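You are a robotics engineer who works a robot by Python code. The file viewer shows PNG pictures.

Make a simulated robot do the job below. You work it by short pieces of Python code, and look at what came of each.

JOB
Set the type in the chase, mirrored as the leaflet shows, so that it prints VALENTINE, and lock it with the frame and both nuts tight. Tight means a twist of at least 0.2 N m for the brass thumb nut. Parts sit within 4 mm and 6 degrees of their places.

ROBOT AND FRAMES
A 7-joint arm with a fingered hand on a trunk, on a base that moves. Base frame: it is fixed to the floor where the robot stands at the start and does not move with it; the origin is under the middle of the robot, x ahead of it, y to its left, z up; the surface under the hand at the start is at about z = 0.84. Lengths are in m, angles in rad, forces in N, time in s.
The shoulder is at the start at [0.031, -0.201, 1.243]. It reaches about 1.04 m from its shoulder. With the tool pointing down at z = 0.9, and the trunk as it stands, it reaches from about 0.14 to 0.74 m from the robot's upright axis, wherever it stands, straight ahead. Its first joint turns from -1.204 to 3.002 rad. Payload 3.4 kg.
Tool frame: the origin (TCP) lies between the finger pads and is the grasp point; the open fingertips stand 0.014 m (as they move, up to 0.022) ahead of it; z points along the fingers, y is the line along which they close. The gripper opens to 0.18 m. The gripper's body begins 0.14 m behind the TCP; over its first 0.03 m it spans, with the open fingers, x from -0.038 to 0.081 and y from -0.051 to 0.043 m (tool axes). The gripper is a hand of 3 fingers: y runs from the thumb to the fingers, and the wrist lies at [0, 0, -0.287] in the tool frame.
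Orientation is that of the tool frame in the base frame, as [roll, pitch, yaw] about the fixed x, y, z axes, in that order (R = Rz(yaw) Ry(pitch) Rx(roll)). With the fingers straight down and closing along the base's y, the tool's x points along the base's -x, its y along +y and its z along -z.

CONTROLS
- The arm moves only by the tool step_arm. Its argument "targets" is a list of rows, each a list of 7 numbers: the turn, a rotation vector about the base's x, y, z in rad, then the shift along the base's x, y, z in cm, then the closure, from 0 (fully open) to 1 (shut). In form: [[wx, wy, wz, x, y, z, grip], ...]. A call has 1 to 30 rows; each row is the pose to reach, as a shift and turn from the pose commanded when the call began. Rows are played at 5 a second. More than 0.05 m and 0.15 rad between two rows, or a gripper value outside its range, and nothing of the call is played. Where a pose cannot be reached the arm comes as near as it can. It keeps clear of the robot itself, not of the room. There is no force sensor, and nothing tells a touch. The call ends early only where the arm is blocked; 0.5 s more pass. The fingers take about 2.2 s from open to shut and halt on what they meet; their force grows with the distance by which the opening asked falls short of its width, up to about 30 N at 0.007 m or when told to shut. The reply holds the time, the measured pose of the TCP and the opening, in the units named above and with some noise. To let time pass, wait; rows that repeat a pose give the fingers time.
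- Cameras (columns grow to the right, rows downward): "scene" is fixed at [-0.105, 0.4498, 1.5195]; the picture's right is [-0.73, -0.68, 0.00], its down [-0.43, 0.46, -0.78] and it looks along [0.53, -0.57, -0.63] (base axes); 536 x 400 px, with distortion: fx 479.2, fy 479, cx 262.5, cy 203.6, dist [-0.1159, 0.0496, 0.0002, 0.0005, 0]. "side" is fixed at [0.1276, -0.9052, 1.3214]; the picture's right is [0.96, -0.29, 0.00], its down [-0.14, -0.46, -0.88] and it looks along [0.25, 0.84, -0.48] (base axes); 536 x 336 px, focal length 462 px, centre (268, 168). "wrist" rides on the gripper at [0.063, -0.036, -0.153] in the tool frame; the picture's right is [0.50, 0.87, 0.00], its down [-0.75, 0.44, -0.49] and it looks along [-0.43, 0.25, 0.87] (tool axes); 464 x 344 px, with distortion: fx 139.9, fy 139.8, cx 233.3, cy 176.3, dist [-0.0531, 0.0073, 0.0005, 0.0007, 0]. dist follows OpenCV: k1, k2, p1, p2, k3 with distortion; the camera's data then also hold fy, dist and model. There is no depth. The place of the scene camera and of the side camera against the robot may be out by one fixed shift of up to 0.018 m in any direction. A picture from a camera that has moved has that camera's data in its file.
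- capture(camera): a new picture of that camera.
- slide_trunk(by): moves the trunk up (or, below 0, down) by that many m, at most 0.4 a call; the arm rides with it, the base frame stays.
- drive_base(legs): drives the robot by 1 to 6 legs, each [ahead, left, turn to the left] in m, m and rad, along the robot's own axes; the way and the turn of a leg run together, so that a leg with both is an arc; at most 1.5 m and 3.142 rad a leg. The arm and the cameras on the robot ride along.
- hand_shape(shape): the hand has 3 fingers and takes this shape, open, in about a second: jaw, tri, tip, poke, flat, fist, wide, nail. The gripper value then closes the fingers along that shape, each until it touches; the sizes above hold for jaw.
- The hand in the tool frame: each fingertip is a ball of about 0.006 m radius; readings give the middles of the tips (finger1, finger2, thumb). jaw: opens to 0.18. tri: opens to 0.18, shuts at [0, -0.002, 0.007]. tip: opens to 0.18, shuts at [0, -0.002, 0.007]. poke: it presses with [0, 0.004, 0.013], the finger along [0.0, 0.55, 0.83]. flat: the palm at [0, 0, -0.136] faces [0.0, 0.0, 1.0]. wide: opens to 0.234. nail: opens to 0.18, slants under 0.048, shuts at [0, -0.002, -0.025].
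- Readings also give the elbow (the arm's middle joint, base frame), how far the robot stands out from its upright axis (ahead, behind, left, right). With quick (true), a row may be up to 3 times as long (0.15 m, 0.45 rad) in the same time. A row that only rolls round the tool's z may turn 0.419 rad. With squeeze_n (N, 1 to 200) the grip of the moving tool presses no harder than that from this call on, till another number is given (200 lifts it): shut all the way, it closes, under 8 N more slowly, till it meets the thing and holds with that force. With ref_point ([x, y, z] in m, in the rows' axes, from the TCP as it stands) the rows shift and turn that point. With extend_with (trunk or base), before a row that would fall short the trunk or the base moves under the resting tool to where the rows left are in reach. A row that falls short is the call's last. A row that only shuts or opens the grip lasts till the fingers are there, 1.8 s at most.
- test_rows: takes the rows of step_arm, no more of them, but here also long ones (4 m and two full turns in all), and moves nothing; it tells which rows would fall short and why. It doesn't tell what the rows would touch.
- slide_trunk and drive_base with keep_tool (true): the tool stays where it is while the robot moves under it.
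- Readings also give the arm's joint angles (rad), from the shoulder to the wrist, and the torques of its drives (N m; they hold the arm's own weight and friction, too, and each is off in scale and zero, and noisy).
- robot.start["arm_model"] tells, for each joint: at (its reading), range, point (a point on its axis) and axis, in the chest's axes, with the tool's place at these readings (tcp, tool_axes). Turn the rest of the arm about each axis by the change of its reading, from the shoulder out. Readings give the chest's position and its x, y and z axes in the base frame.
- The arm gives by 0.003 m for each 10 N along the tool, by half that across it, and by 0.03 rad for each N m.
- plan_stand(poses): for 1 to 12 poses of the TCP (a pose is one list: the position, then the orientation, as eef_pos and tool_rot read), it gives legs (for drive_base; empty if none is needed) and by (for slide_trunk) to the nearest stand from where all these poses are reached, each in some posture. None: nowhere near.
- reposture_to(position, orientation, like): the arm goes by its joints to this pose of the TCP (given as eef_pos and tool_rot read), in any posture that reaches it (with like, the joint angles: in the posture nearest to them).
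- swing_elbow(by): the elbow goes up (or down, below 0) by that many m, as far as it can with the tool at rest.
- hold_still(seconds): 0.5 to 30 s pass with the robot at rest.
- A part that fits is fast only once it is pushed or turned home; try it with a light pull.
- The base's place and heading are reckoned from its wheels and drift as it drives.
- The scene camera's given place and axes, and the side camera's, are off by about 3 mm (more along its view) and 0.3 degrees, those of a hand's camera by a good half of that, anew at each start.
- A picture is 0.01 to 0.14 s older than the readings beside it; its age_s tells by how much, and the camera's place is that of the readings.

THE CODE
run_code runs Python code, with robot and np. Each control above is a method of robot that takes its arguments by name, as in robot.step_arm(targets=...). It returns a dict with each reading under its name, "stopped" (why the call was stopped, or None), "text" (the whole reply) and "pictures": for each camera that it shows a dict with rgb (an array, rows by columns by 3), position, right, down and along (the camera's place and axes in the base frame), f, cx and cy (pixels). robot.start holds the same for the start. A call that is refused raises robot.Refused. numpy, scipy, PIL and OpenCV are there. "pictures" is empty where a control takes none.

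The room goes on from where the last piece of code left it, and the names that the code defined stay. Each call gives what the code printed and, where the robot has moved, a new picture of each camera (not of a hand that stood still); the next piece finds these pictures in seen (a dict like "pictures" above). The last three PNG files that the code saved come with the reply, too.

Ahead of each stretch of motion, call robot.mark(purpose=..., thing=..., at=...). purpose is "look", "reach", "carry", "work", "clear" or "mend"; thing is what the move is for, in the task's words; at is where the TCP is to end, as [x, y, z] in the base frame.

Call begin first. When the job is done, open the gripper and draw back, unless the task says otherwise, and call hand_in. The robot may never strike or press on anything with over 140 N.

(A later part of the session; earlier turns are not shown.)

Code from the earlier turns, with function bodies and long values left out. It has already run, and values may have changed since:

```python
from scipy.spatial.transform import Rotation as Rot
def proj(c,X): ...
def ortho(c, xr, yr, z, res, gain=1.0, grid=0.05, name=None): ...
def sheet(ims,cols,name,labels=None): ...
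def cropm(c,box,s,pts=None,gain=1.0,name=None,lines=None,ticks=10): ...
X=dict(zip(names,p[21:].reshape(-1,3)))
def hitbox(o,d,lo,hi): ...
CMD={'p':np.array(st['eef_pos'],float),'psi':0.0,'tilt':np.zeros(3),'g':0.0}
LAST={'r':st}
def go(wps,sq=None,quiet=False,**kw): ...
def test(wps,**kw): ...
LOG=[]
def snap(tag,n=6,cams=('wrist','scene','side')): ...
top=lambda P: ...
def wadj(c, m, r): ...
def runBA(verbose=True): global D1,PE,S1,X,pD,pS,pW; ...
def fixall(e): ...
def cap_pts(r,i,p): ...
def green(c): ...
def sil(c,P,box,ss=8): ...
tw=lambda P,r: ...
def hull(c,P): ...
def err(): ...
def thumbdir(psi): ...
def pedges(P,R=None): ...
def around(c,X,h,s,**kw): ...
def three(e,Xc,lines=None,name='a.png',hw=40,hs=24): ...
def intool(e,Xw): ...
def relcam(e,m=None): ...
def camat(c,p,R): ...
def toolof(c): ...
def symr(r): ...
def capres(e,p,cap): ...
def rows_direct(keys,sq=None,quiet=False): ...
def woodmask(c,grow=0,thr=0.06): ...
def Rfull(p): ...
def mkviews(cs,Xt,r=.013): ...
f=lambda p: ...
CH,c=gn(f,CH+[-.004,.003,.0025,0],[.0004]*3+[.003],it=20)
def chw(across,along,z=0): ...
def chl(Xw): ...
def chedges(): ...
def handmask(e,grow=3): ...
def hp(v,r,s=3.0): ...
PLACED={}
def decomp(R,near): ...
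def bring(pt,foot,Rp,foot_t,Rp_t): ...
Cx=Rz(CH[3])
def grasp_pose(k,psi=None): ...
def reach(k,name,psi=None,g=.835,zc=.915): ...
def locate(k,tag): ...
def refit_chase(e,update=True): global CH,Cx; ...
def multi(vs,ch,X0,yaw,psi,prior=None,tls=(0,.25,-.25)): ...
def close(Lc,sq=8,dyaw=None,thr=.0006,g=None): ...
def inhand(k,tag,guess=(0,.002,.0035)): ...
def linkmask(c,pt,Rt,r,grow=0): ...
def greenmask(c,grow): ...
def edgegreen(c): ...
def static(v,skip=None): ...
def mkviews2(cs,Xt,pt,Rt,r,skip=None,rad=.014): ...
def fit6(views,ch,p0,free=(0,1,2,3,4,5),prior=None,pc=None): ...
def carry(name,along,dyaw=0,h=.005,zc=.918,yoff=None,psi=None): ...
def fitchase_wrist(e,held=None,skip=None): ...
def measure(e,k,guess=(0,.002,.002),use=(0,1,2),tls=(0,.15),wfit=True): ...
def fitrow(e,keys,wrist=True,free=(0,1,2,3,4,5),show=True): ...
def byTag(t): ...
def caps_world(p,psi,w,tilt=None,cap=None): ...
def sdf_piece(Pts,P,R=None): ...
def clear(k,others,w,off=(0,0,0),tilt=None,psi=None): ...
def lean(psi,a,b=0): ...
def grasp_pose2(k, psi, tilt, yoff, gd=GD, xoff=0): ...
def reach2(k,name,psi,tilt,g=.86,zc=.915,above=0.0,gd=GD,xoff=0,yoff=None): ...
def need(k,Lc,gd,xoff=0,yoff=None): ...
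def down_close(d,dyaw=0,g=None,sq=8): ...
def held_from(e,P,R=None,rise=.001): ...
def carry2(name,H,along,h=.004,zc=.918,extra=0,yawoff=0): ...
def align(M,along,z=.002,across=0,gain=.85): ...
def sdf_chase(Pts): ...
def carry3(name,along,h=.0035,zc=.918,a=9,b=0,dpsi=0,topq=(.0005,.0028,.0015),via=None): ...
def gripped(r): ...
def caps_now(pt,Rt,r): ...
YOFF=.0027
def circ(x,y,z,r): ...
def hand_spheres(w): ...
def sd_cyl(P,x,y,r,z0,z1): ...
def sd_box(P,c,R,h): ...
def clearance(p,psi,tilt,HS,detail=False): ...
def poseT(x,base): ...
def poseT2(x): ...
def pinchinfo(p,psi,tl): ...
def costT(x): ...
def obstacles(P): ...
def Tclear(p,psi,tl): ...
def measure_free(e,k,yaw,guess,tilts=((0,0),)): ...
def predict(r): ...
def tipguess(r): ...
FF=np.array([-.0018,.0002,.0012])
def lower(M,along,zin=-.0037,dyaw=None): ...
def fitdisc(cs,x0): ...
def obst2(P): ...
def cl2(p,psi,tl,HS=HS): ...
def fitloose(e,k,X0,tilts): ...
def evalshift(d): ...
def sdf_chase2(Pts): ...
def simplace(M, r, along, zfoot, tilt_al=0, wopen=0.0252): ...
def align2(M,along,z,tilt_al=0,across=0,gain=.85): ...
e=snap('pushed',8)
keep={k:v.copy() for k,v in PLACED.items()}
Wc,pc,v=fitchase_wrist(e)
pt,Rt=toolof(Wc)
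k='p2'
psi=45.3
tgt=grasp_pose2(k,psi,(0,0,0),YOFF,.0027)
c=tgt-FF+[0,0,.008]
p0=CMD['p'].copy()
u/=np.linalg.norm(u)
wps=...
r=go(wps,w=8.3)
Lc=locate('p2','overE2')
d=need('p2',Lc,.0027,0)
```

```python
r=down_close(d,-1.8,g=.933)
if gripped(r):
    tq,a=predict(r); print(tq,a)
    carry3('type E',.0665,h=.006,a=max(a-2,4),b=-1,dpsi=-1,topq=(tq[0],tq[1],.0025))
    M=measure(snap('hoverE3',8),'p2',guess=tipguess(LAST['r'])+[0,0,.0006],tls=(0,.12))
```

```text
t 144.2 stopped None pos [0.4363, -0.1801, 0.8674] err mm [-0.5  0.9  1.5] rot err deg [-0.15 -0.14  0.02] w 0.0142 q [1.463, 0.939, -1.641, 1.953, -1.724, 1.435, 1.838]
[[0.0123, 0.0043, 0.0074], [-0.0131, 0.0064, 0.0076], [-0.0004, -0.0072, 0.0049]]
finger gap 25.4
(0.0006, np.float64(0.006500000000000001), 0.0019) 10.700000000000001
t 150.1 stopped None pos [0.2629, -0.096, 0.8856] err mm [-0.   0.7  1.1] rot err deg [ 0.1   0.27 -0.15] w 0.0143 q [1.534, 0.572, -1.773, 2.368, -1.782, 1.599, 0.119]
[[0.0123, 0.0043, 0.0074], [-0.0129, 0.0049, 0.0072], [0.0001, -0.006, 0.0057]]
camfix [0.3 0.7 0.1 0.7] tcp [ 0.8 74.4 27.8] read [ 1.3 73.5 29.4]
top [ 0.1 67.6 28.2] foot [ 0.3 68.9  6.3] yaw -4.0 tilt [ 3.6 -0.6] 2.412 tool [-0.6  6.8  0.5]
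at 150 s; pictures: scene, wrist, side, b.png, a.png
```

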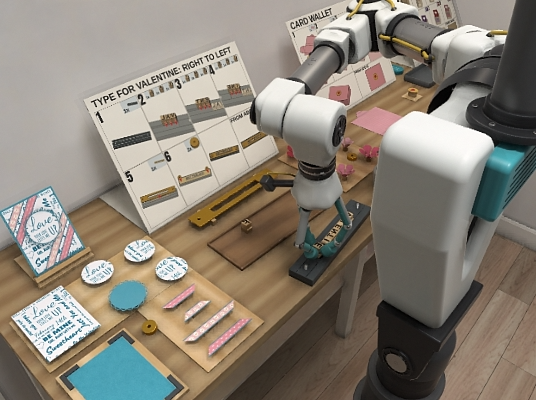

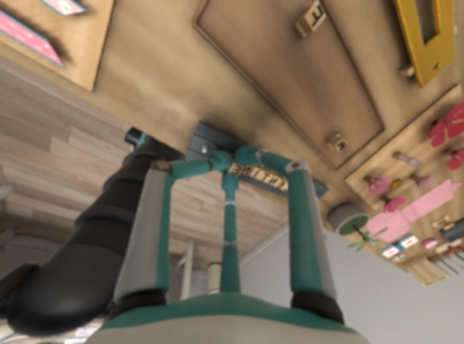

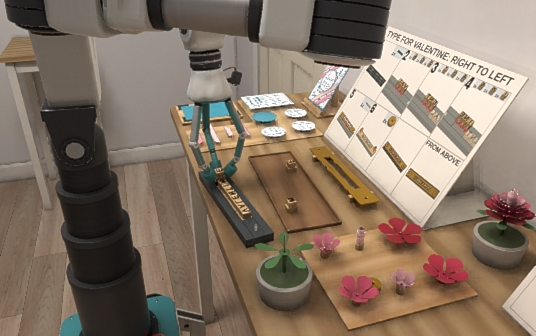

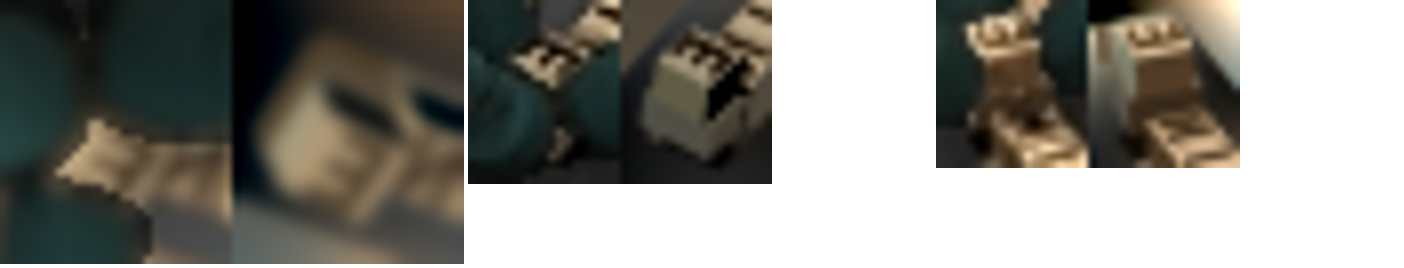

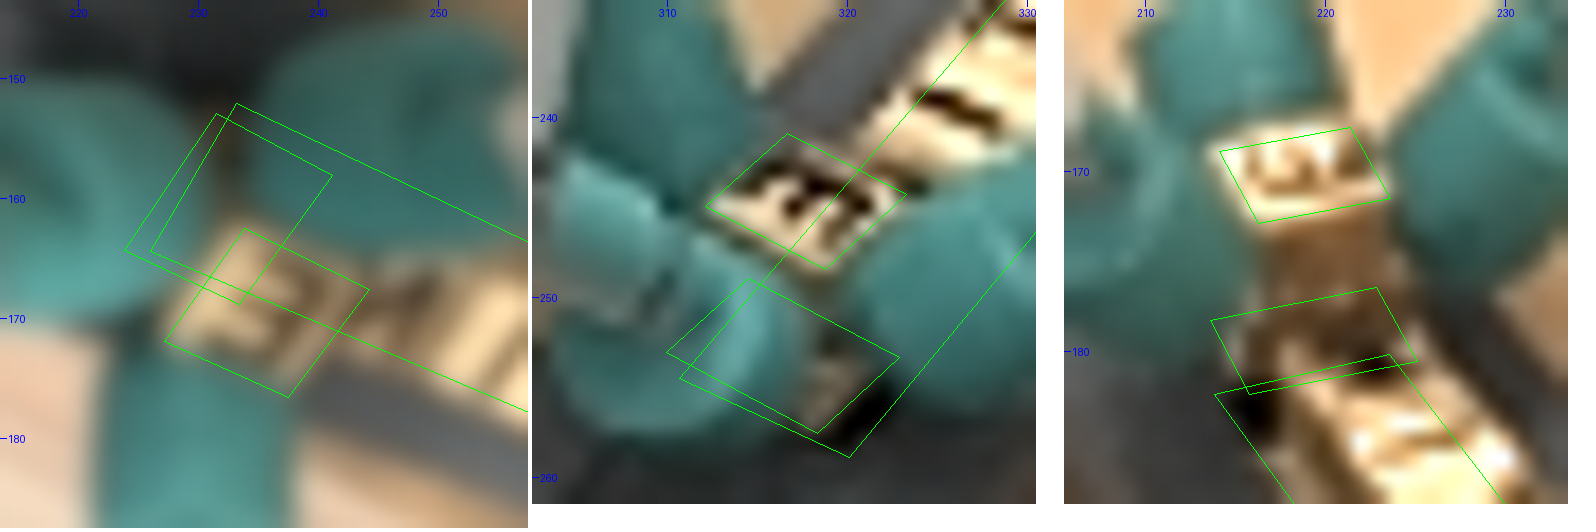

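```python
for tl in(0,2,4):
    for zf in(-.001,-.002,-.003): simplace(M,LAST['r'],.0638,zf,tl,wopen=.023)
for tag in ['inE','inI','inT','inN','inL','inA']:
    e_=[x for x in LOG if x['tag']==tag][-1]; Wc,pc,v=fitchase_wrist(e_); pt_,Rt_=toolof(Wc); C=caps_now(pt_,Rt_,e_['r'])
    nb={'inE':'L','inI':'p5','inT':'N','inN':'E','inL':'A','inA':'V'}[tag]
    print(tag,(chl(pt_)*1e3).round(1),[round(float(sdf_chase2(c))*1e3,1) for c in C],[round(float(sdf_piece(c,PLACED[nb]))*1e3,1) for c in C[:2]])
```

```text
along 0.0638 zfoot -0.001 tilt 0 tcp [ 0.2 70.6 20.1] shut [2.9, 3.0, -0.0, np.float64(0.1)] open [4.2, 4.0, -3.7, np.float64(1.6)]
along 0.0638 zfoot -0.002 tilt 0 tcp [ 0.2 70.6 19.1] shut [1.9, 2.0, -1.0, np.float64(0.1)] open [3.2, 3.0, -4.7, np.float64(1.2)]
along 0.0638 zfoot -0.003 tilt 0 tcp [ 0.2 70.6 18.1] shut [0.9, 1.0, -2.0, np.float64(0.1)] open [2.2, 2.0, -5.7, np.float64(1.1)]
along 0.0638 zfoot -0.001 tilt 2 tcp [ 0.2 69.9 20.4] shut [2.8, 2.8, 0.6, np.float64(0.1)] open [4.0, 3.7, -2.7, np.float64(1.5)]
along 0.0638 zfoot -0.002 tilt 2 tcp [ 0.2 69.9 19.4] shut [1.8, 1.8, -0.4, np.float64(0.1)] open [3.0, 2.7, -3.7, np.float64(1.1)]
along 0.0638 zfoot -0.003 tilt 2 tcp [ 0.2 69.9 18.4] shut [0.8, 0.8, -1.4, np.float64(-0.1)] open [2.0, 1.7, -4.7, np.float64(1.0)]
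along 0.0638 zfoot -0.001 tilt 4 tcp [ 0.2 69.1 20.5] shut [2.7, 2.6, 1.2, np.float64(0.1)] open [3.7, 3.3, -1.7, np.float64(1.3)]
along 0.0638 zfoot -0.002 tilt 4 tcp [ 0.2 69.1 19.5] shut [1.7, 1.6, 0.2, np.float64(0.0)] open [2.7, 2.3, -2.7, np.float64(1.0)]
along 0.0638 zfoot -0.003 tilt 4 tcp [ 0.2 69.1 18.5] shut [0.7, 0.6, -0.8, np.float64(-0.4)] open [1.7, 1.3, -3.7, np.float64(0.9)]
inE [ -0.7 -14.   20.2] [3.7, 1.9, 2.7] [-1.1, -0.1]
inI [ 0.5 34.5 21.8] [3.8, 2.2, 5.6] [0.7, -0.5]
inT [ 0.4 22.3 19.4] [4.0, 2.9, 3.3] [0.3, 0.3]
inN [ 0.1  7.  18.7] [1.4, 1.2, 2.8] [1.7, 1.2]
inL [ -0.2 -29.8  18.9] [1.5, 2.5, 3.2] [-1.8, -0.5]
inA [ -0.3 -46.6  20.1] [3.6, 2.4, 3.8] [-0.3, 0.2]
at 150 s; pictures: none, as the robot has not moved
```

```python
gs=align2(M,.0648,.0024,tilt_al=1,gain=.75)
M=measure(snap('hoverE4',8),'p2',guess=gs,tls=(0,))
```

```text
t 151.0 stopped None pos [0.2614, -0.0995, 0.8812] err mm [-1.5  0.3  0.7] rot err deg [ 0.29 -0.02 -0.01] w 0.0143 q [1.534, 0.546, -1.792, 2.368, -1.796, 1.62, 0.091]
190.3 [-10.3  -2.6  -0. ] [[0.0123, 0.0043, 0.0074], [-0.0129, 0.0049, 0.0072], [0.0001, -0.006, 0.0057]]
camfix [ 0.2  1.6 -0.4 -0.9] tcp [-0.9 71.6 24.8] read [-0.7 70.3 25. ]
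top [-1.4 64.3 24.2] foot [-0.9 66.5  2.3] yaw 1.7 tilt [ 5.8 -1.4] 2.454 tool [-0.8  7.1  1.9]
at 151 s; pictures: scene, wrist, side, b.png, a.png
```

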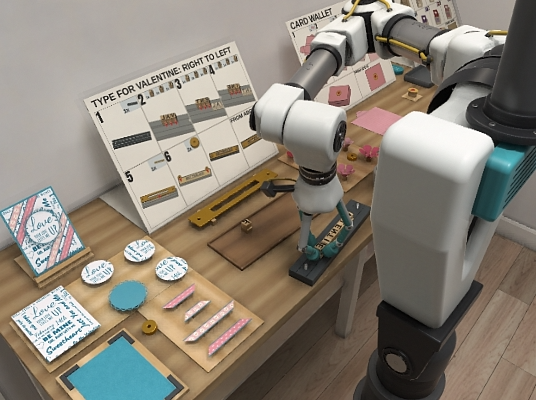

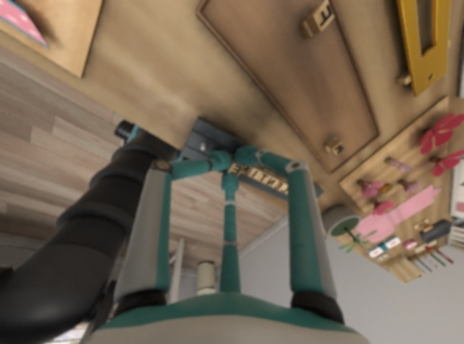

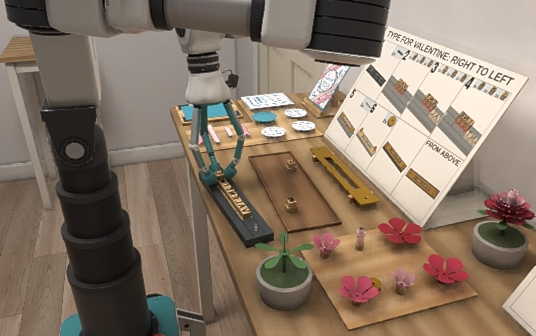

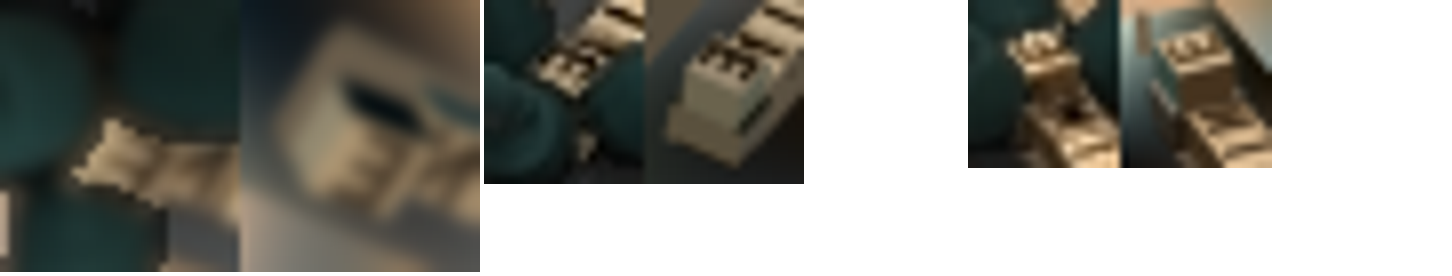

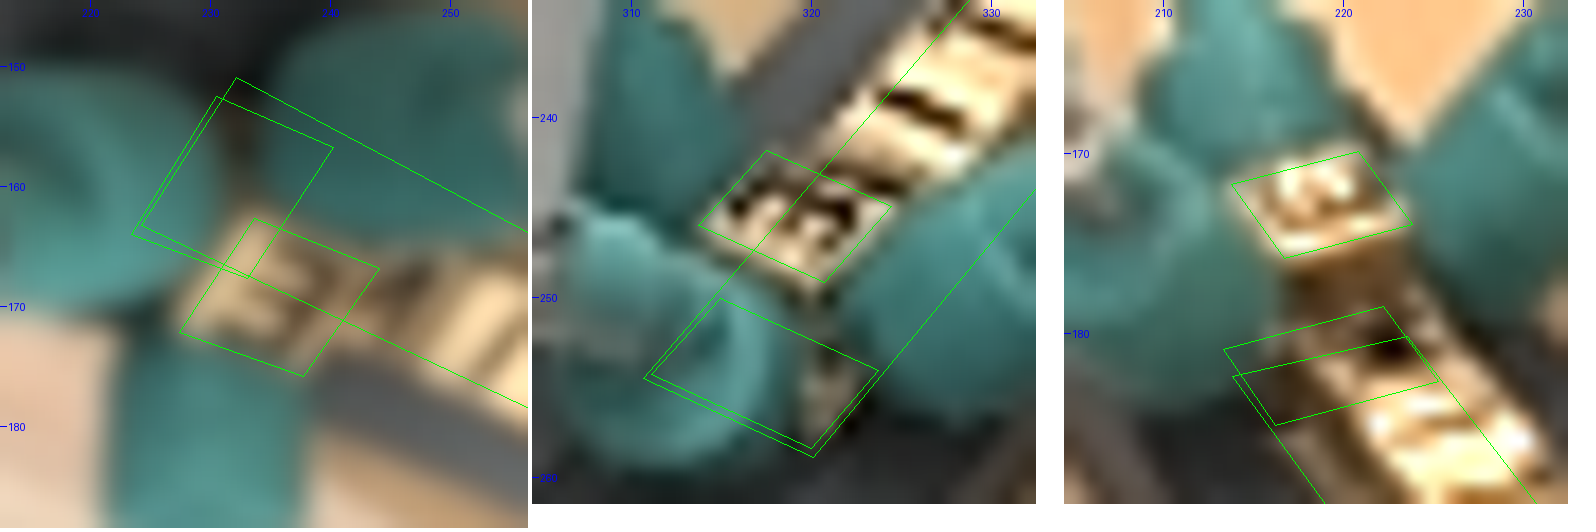

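```python
def shiftrot(M,d,rot,piv=None):
    piv=M['p'][:3] if piv is None else piv; dR=Rot.from_rotvec(Cx@np.radians(rot)).as_matrix()
    return bring(M['pt'],piv,np.eye(3),piv+Cx@np.array(d)/1000,dR)
k_=shiftrot(M,(1.2,-1.0,-1.0),(-2.5,0.6,-0.7)); r=go([{**k_,'w':2.5,'v':.003}]); print(k_,r['fingertips'])
gs=M['Rt'].T@(M['p'][:3]-M['pt'])
M=measure(snap('hoverE5',10),'p2',guess=gs,tls=(0,))
```

```text
t 152.2 stopped None pos [0.2635, -0.1012, 0.8818] err mm [-0.8 -0.6  2.6] rot err deg [-0.11  0.04 -0.19] w 0.0141 q [1.532, 0.504, -1.801, 2.332, -1.773, 1.655, 0.113]
{'p': array([ 0.2643, -0.1006,  0.8792]), 'psi': np.float64(189.69969614711493), 'tilt': array([-12.9213,  -2.2074,  -0.    ])} [[0.0113, 0.0047, 0.0073], [-0.0132, 0.0045, 0.0071], [0.0001, -0.006, 0.0057]]
camfix [ 0.1  0.8  0.1 -1.1] tcp [ 1.2 70.7 24.8] read [ 1.1 68.3 25.6]
top [-0.  63.  24.2] foot [ 0.2 63.9  2.2] yaw -3.1 tilt [ 2.4 -0.5] 1.576 tool [-1.4  7.4  2.3]
at 152 s; pictures: scene, wrist, side, b.png, a.png
```

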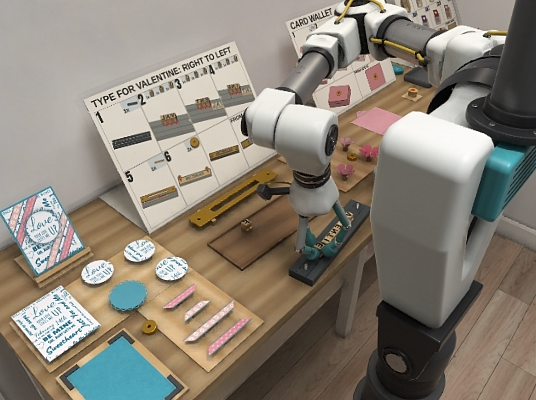

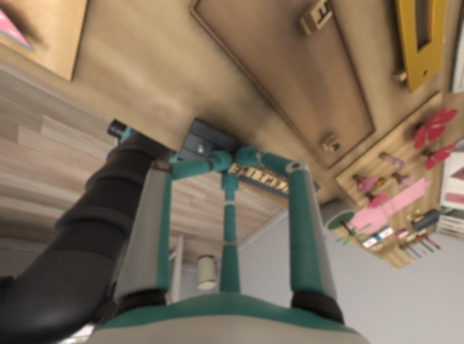

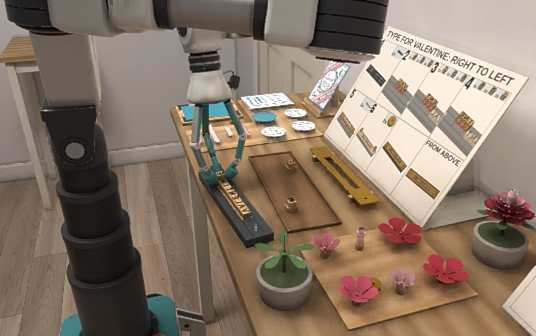

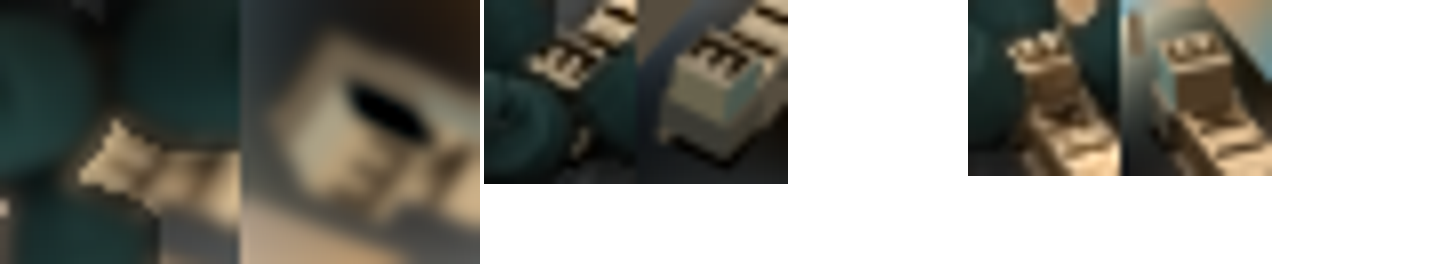

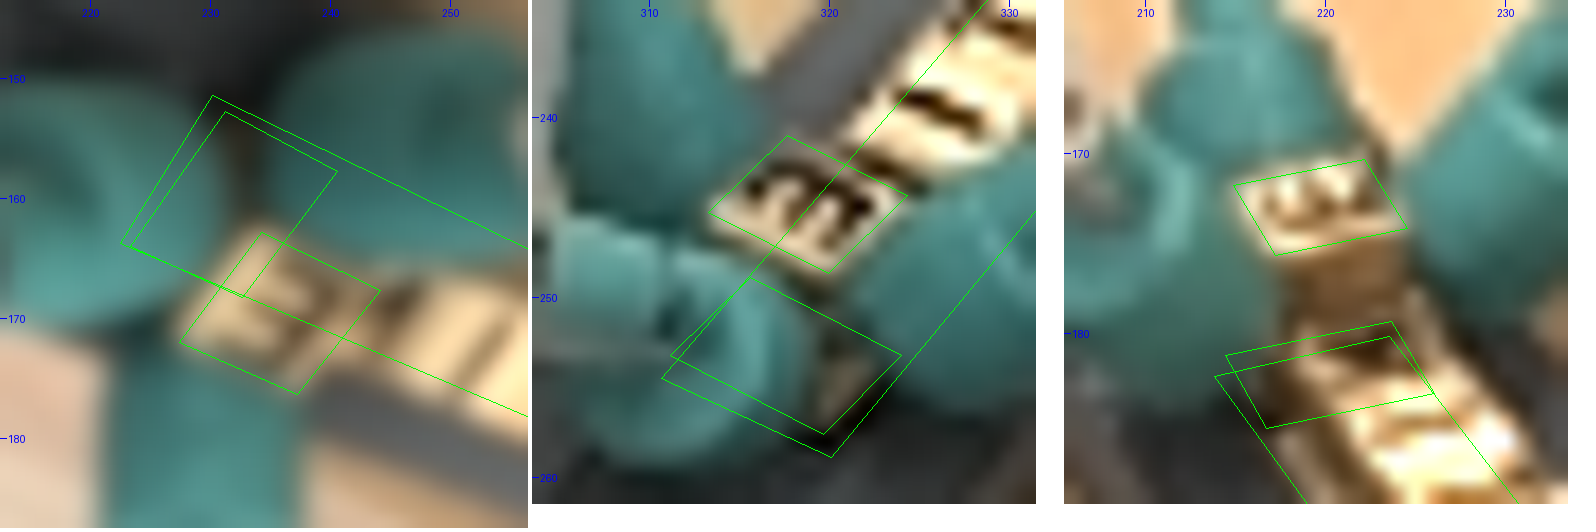

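```python
gs=M['Rt'].T@(M['p'][:3]-M['pt'])
k_=shiftrot(M,(-0.1,0,0),(0,0,1.1)); pk=k_['p']
r=rows_direct([{**k_,'p':pk+[0,0,-.0008]},dict(p=pk+[0,0,-.002]),dict(p=pk+[0,0,-.0032]),dict(p=pk+[0,0,-.004])]); print(r['fingertips'])
M=measure(snap('inE3',10),'p2',guess=gs,tls=(0,))
C=caps_now(M['pt'],M['Rt'],r); print([round(float(sdf_chase2(c))*1e3,1) for c in C],[round(float(sdf_piece(c,PLACED['p3']))*1e3,1) for c in C[:2]])
```

```text
t 153.3 stopped None pos [0.2624, -0.1004, 0.8776] err mm [-1.7  0.3  2.4] rot err deg [0.   0.06 0.03] w 0.0142 q [1.527, 0.504, -1.81, 2.334, -1.789, 1.649, 0.094]
[[0.0113, 0.0047, 0.0073], [-0.0133, 0.0052, 0.0072], [0.0001, -0.006, 0.0057]]
camfix [ 0.2  0.8  0.7 -0.5] tcp [ 0.5 70.7 20.4] read [ 0.2 69.2 21.4]
top [-0.1 63.  20.1] foot [-0.7 64.5 -1.9] yaw -2.2 tilt [3.8 1.4] 1.89 tool [-0.9  7.4  2.1]
[3.3, 3.7, 0.1] [0.9, 0.5]
at 153 s; pictures: scene, wrist, side, b.png, a.png
```

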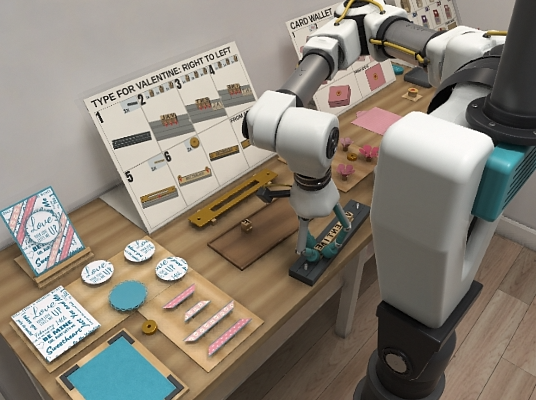

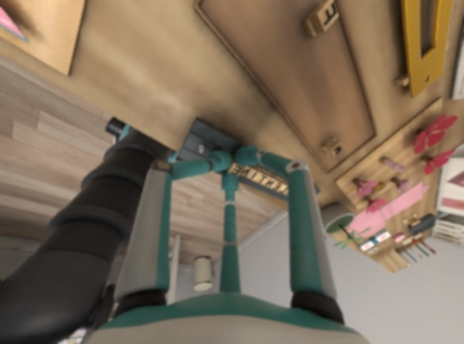

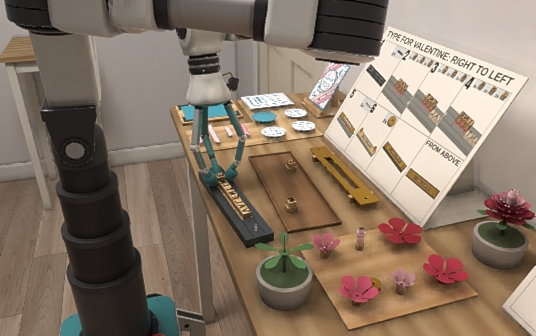

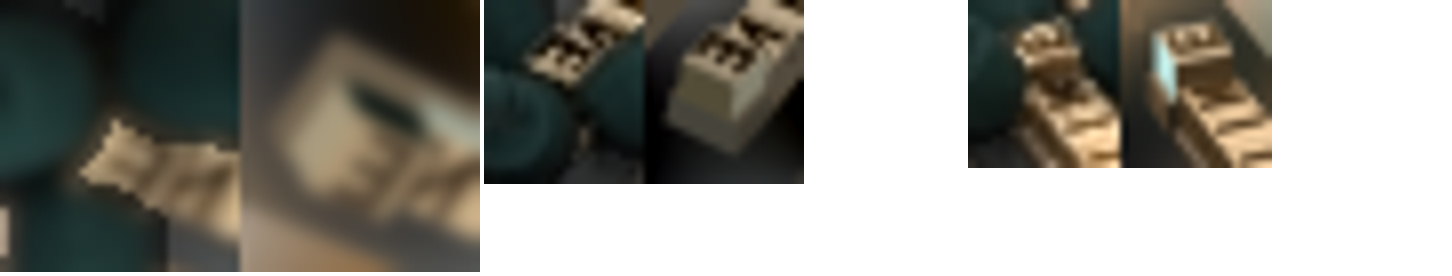

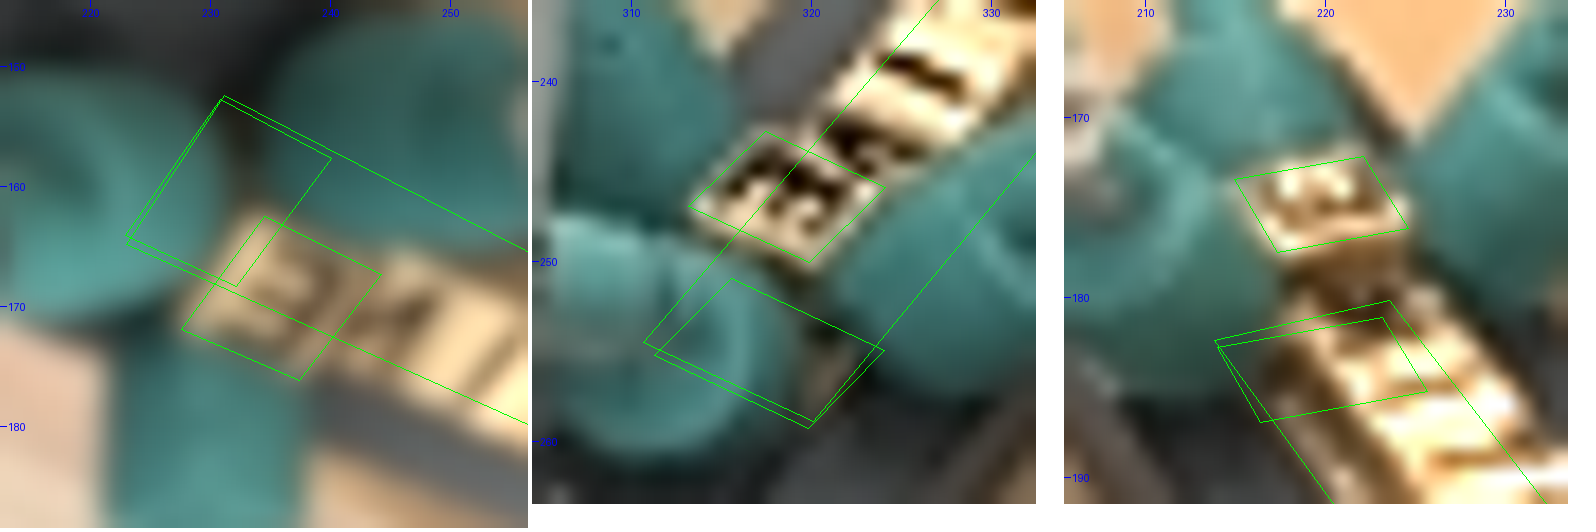

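```python
robot.mark(purpose='clear',thing='type E',at=M['pt'].tolist())
r=rows_direct([dict(p=CMD['p']+[0,0,-.0006]),dict(g=.87)]); print(r['fingertips'])
e=snap('relE3',8)
PLACED['p2']=np.r_[chw(0,.0638,-.0096),CH[3]]
three(e,chw(0,.064,.012),hw=28,hs=18,lines=[pedges(PLACED['p2'])[0]])
```

```text
t 154.6 stopped None pos [0.262, -0.0993, 0.8753] err mm [-2.1  1.4  0.7] rot err deg [0.11 0.08 0.03] w 0.0234 q [1.525, 0.503, -1.81, 2.334, -1.791, 1.648, 0.096]
[[0.0149, 0.0084, 0.0068], [-0.0161, 0.0077, 0.0068], [-0.0004, -0.0158, 0.0068]]
at 155 s; pictures: scene, wrist, side, a.png
```

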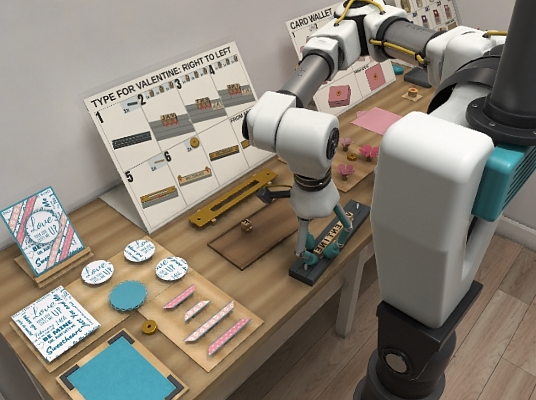

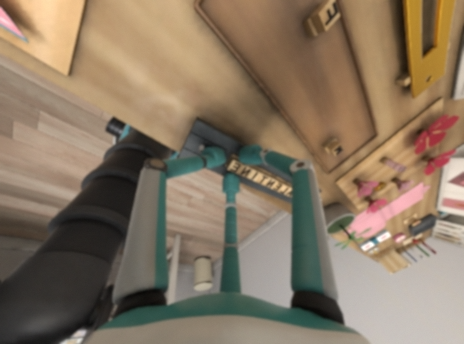

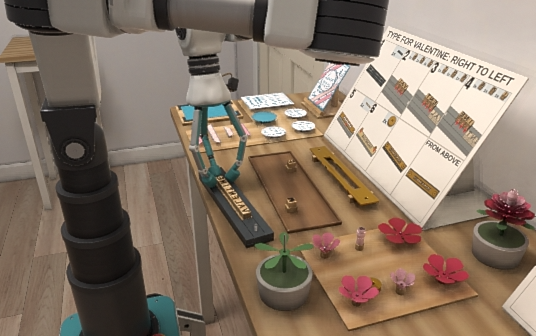

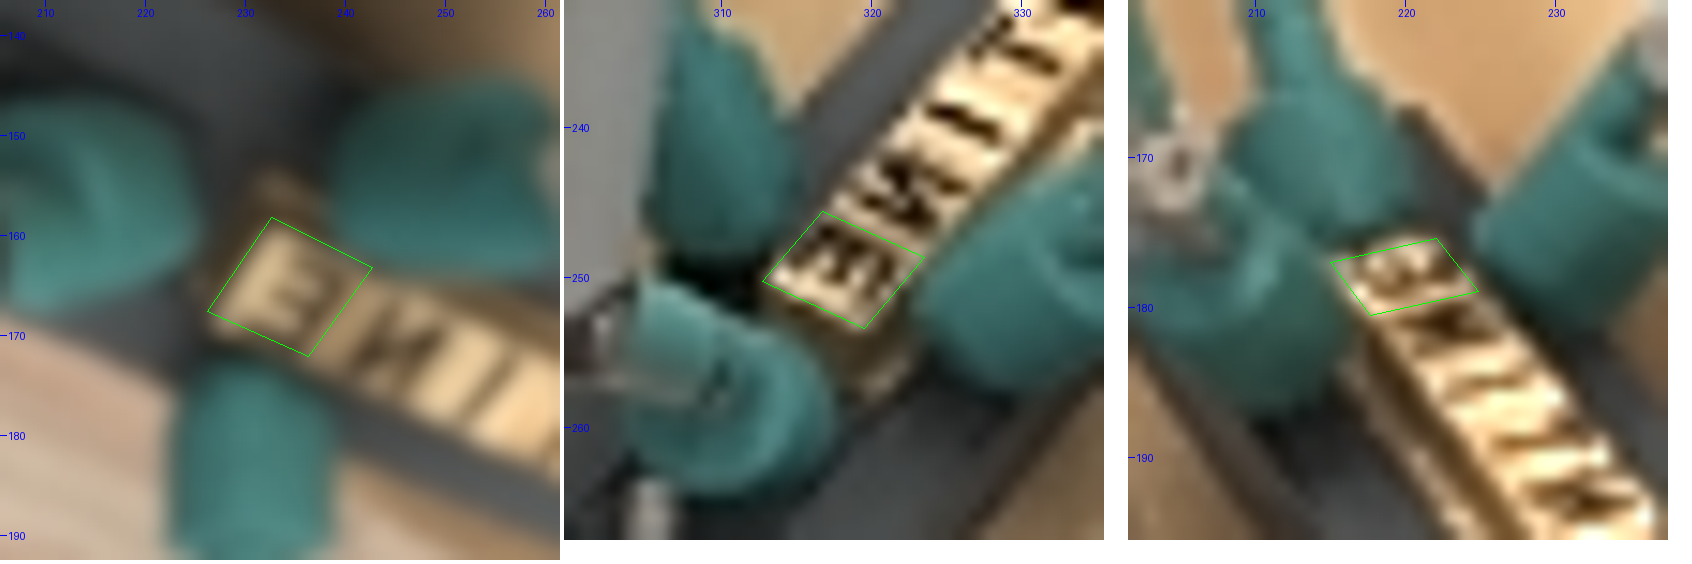

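```python
fitrow(e,['p2'],show=False)
Wx,Sx,Dx=fixall(e); print([x['tag'] for x in LOG])
FRc=np.array([.516,-.130,.855])
def boxof(c,pts,m):
    uv=proj(c,np.array(pts)); return (int(uv[:,0].min()-m),int(uv[:,1].min()-m),int(uv[:,0].max()+m),int(uv[:,1].max()+m))
fp=[X['fNL'],X['fFL'],X['fNR'],X['fFR']]
cropm(Sx,boxof(Sx,fp,14),12,gain=1.3,name='a.png'); cropm(Dx,boxof(Dx,fp,14),12,gain=1.2,name='b.png')
ims=[]
for tag in ['overE2','overN2','overI']:
    e_=[x for x in LOG if x['tag']==tag][-1]; w_=fixall(e_)[0]; ims.append(ortho(w_,(.47,.60),(-.29,.03),.855,.00025,gain=1.2))
sheet(ims,1,'c.png')
```

```text
p2 top [-0.  63.7 12.5] foot [-0.3 64.2 -9.5] yaw -0.6 tilt [1.1 0.7] 2.56
['start', 'aboveV', 'atV', 'gripV', 'hoverV', 'hoverV2', 'inV', 'relV', 'atA', 'gripA', 'atA2', 'gripA2', 'hoverA', 'hoverA2', 'inA', 'relA', 'overL', 'gripL', 'hoverL', 'hoverL2', 'inL', 'relL', 'overE', 'hoverE', 'hoverE2', 'inE', 'relE', 'relE2', 'overN', 'hoverN', 'hoverN2', 'inN', 'relN', 'overT', 'overT2', 'gripT', 'overSpot', 'downSpot', 'relSpot', 'overT3', 'hoverT', 'inT', 'relT', 'overI', 'hoverI', 'hoverI2', 'inI', 'relI', 'relI2', 'relI3', 'I_now', 'I_nudged', 'overN2', 'hoverN3', 'hoverN4', 'inN3', 'relN3', 'pushed', 'overE2', 'hoverE3', 'hoverE4', 'hoverE5', 'inE3', 'relE3']
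at 155 s; pictures: a.png, b.png, c.png
```

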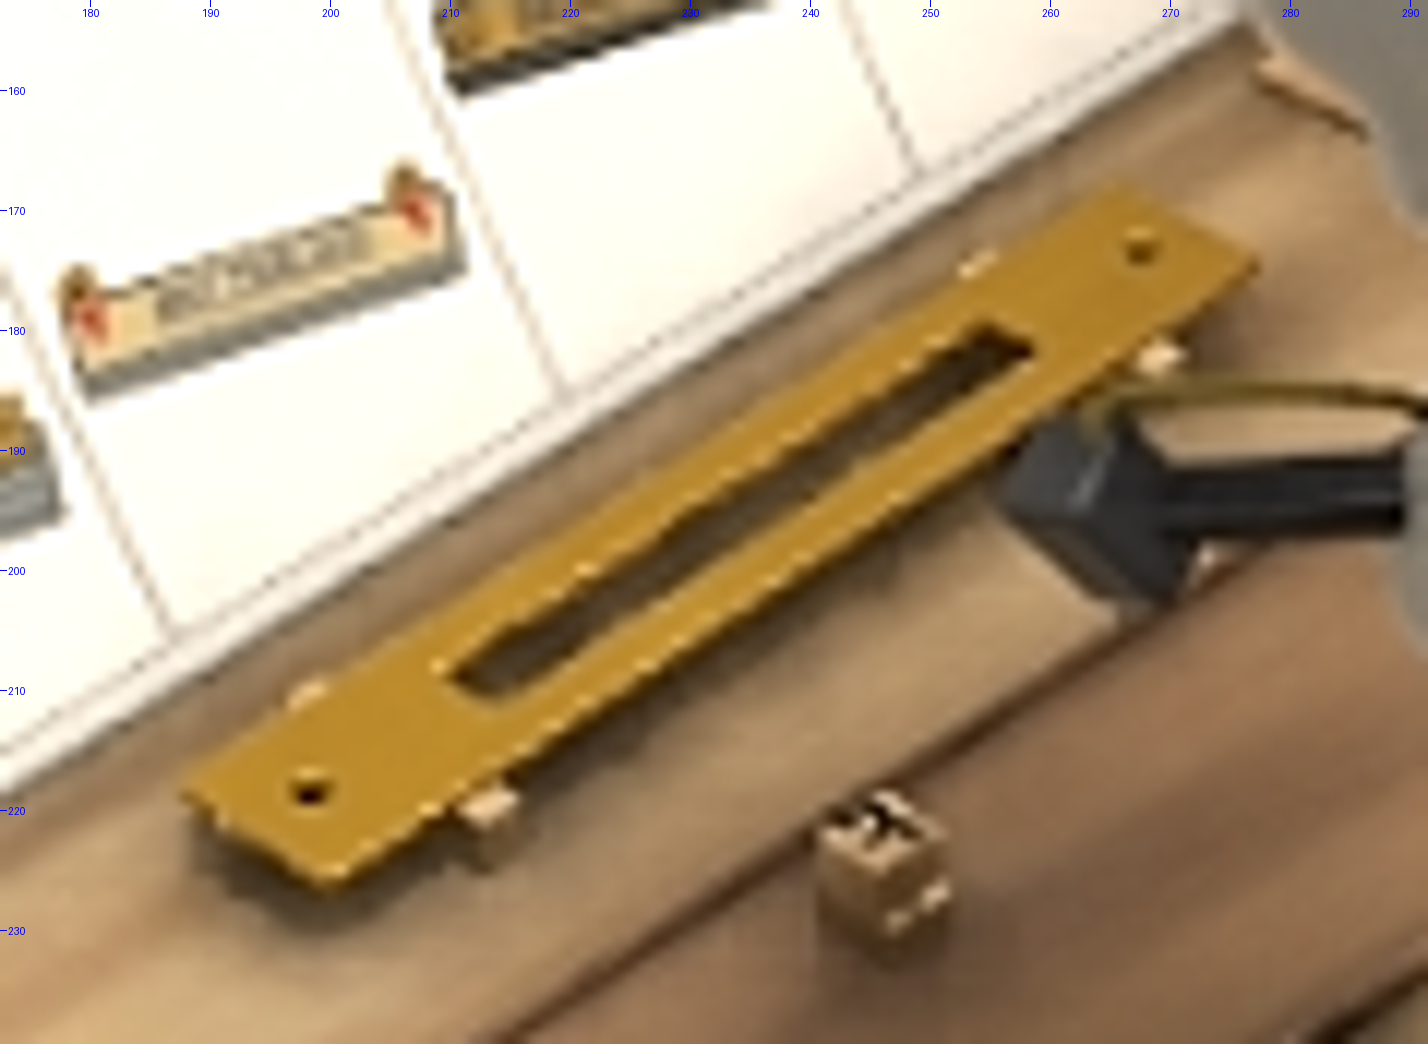

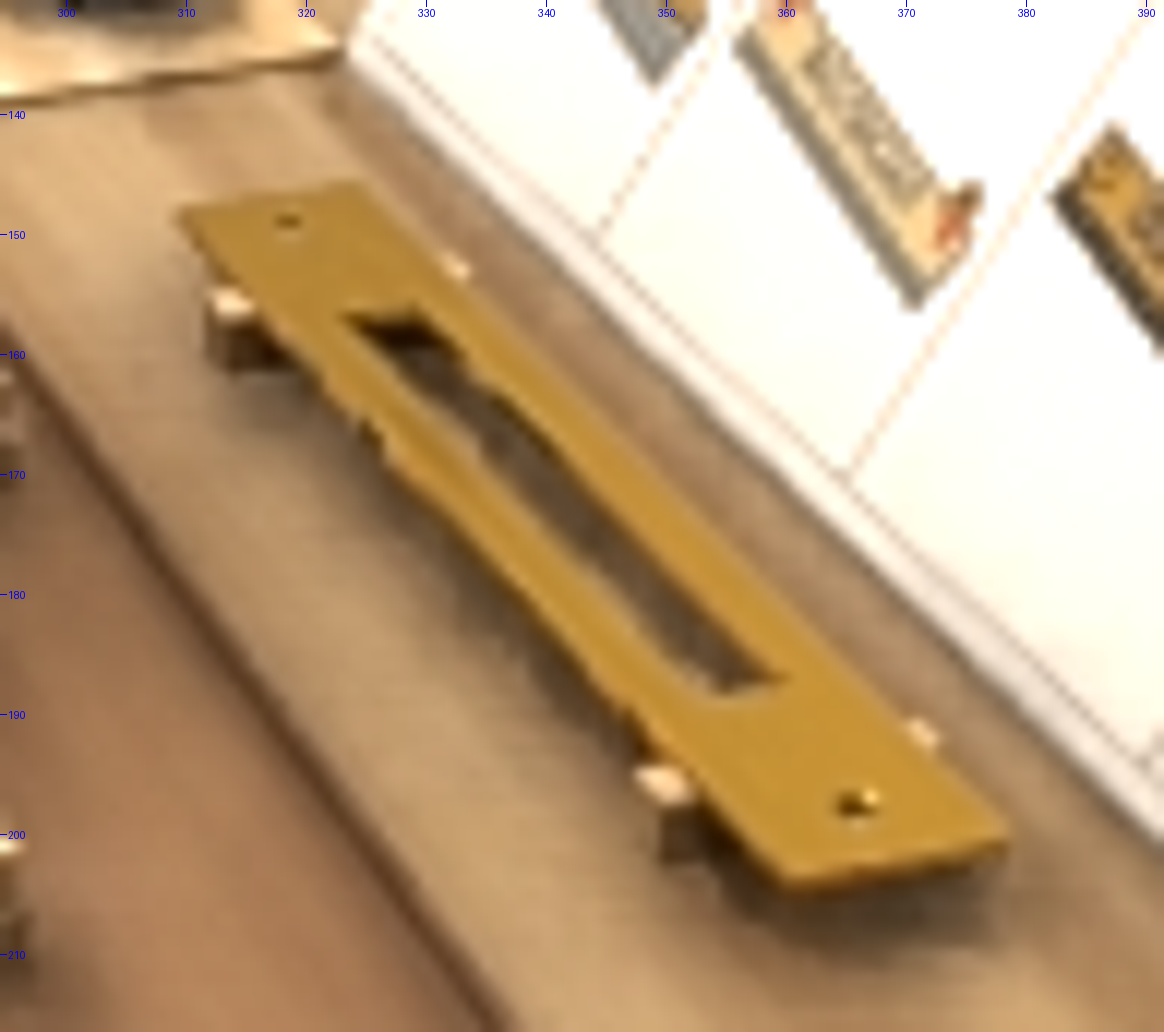

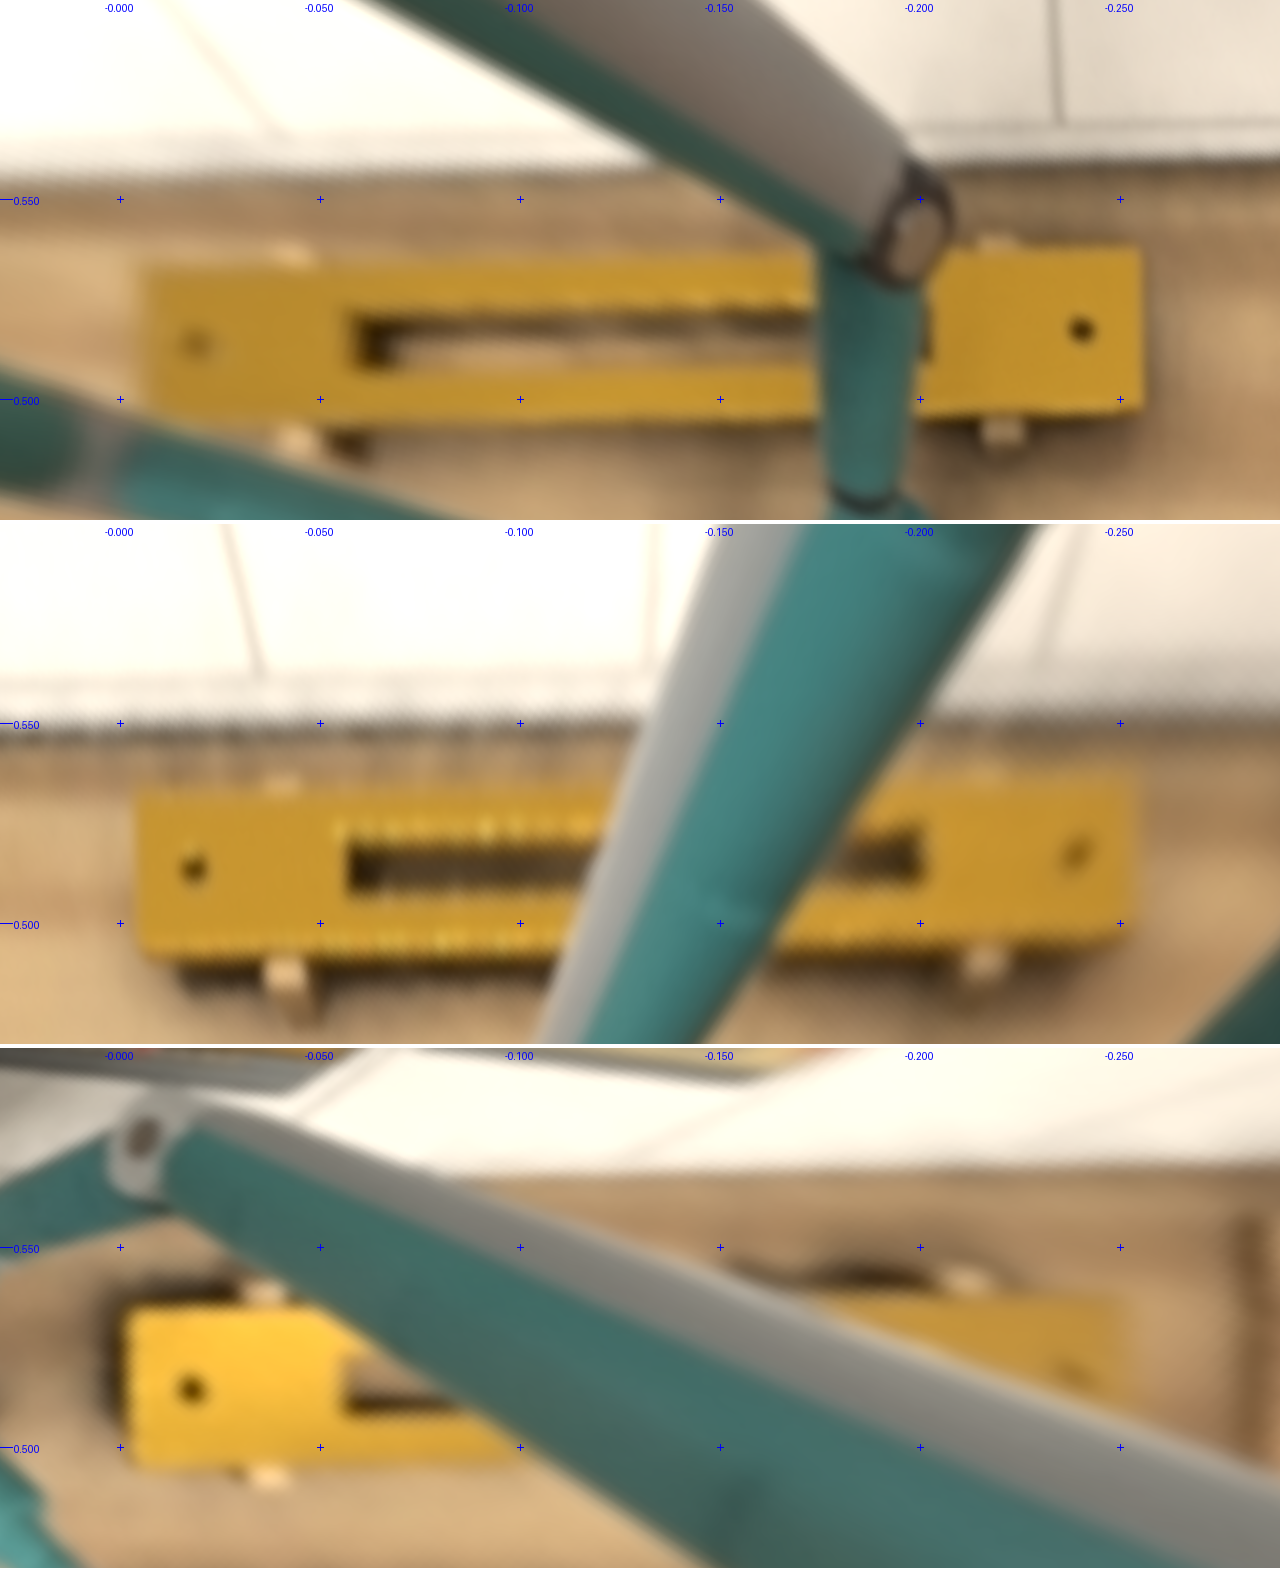

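```python
FD=dict(L=.251,B=.040,T=.0025,WL=.145,WB=.0155,hr=.0026,sp=.222)
def render_frame(o,d,pos,R,D):
    # pos = centre of the top face
    o=(o-pos)@R; d=d@R
    def solid(z):
        tt=(z-o[2])/d[...,2]; x=o[0]+tt*d[...,0]; y=o[1]+tt*d[...,1]
        out=(np.abs(x)<D['B']/2)&(np.abs(y)<D['L']/2)&(tt>0); win=(np.abs(x)<D['WB']/2)&(np.abs(y)<D['WL']/2); hole=np.hypot(x,np.abs(y)-D['sp']/2)<D['hr']
        return out,win,hole,tt,x,y
    out,win,hole,tt,x,y=solid(0); t,a=hitbox(o,d,[-D['B']/2,-D['L']/2,-D['T']],[D['B']/2,D['L']/2,0])
    lab=np.where(np.isfinite(t),1+a,0); o2,w2,h2,t2,_,_=solid(-D['T'])
    lab=np.where(out&win,np.where(w2,4,5),lab); lab=np.where(out&hole,np.where(h2,6,7),lab)
    t=np.where((lab==4)|(lab==6),np.inf,t)
    return lab,t,x,y
def fedges(pos,R,D=None):
    D=D or FD; L=[]
    for hx,hy in((D['B']/2,D['L']/2),(D['WB']/2,D['WL']/2)): L.append([pos+R@[a*hx,b*hy,0] for a,b in((1,1),(1,-1),(-1,-1),(-1,1),(1,1))])
    for sg in(1,-1): L.append([pos+R@[D['hr']*np.cos(t),sg*D['sp']/2+D['hr']*np.sin(t),0] for t in np.linspace(0,6.29,13)])
    return L
```

```text
at 155 s; pictures: none, as the robot has not moved
```

```python
ims=[]
for tag,box in [('overE2',(20,70,150,290)),('overN2',(290,150,460,320))]:
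    e_=[x for x in LOG if x['tag']==tag][-1]; ims.append(cropm(e_['wrist'],box,5,ticks=0))
sheet(ims,2,'a.png')
e_=[x for x in LOG if x['tag']=='overT'][-1]; cropm(e_['wrist'],(0,0,464,344),3,ticks=0,name='b.png')
e_=[x for x in LOG if x['tag']=='overI'][-1]; cropm(e_['wrist'],(0,0,464,344),3,ticks=0,name='c.png')
```

```text
at 155 s; pictures: a.png, b.png, c.png
```

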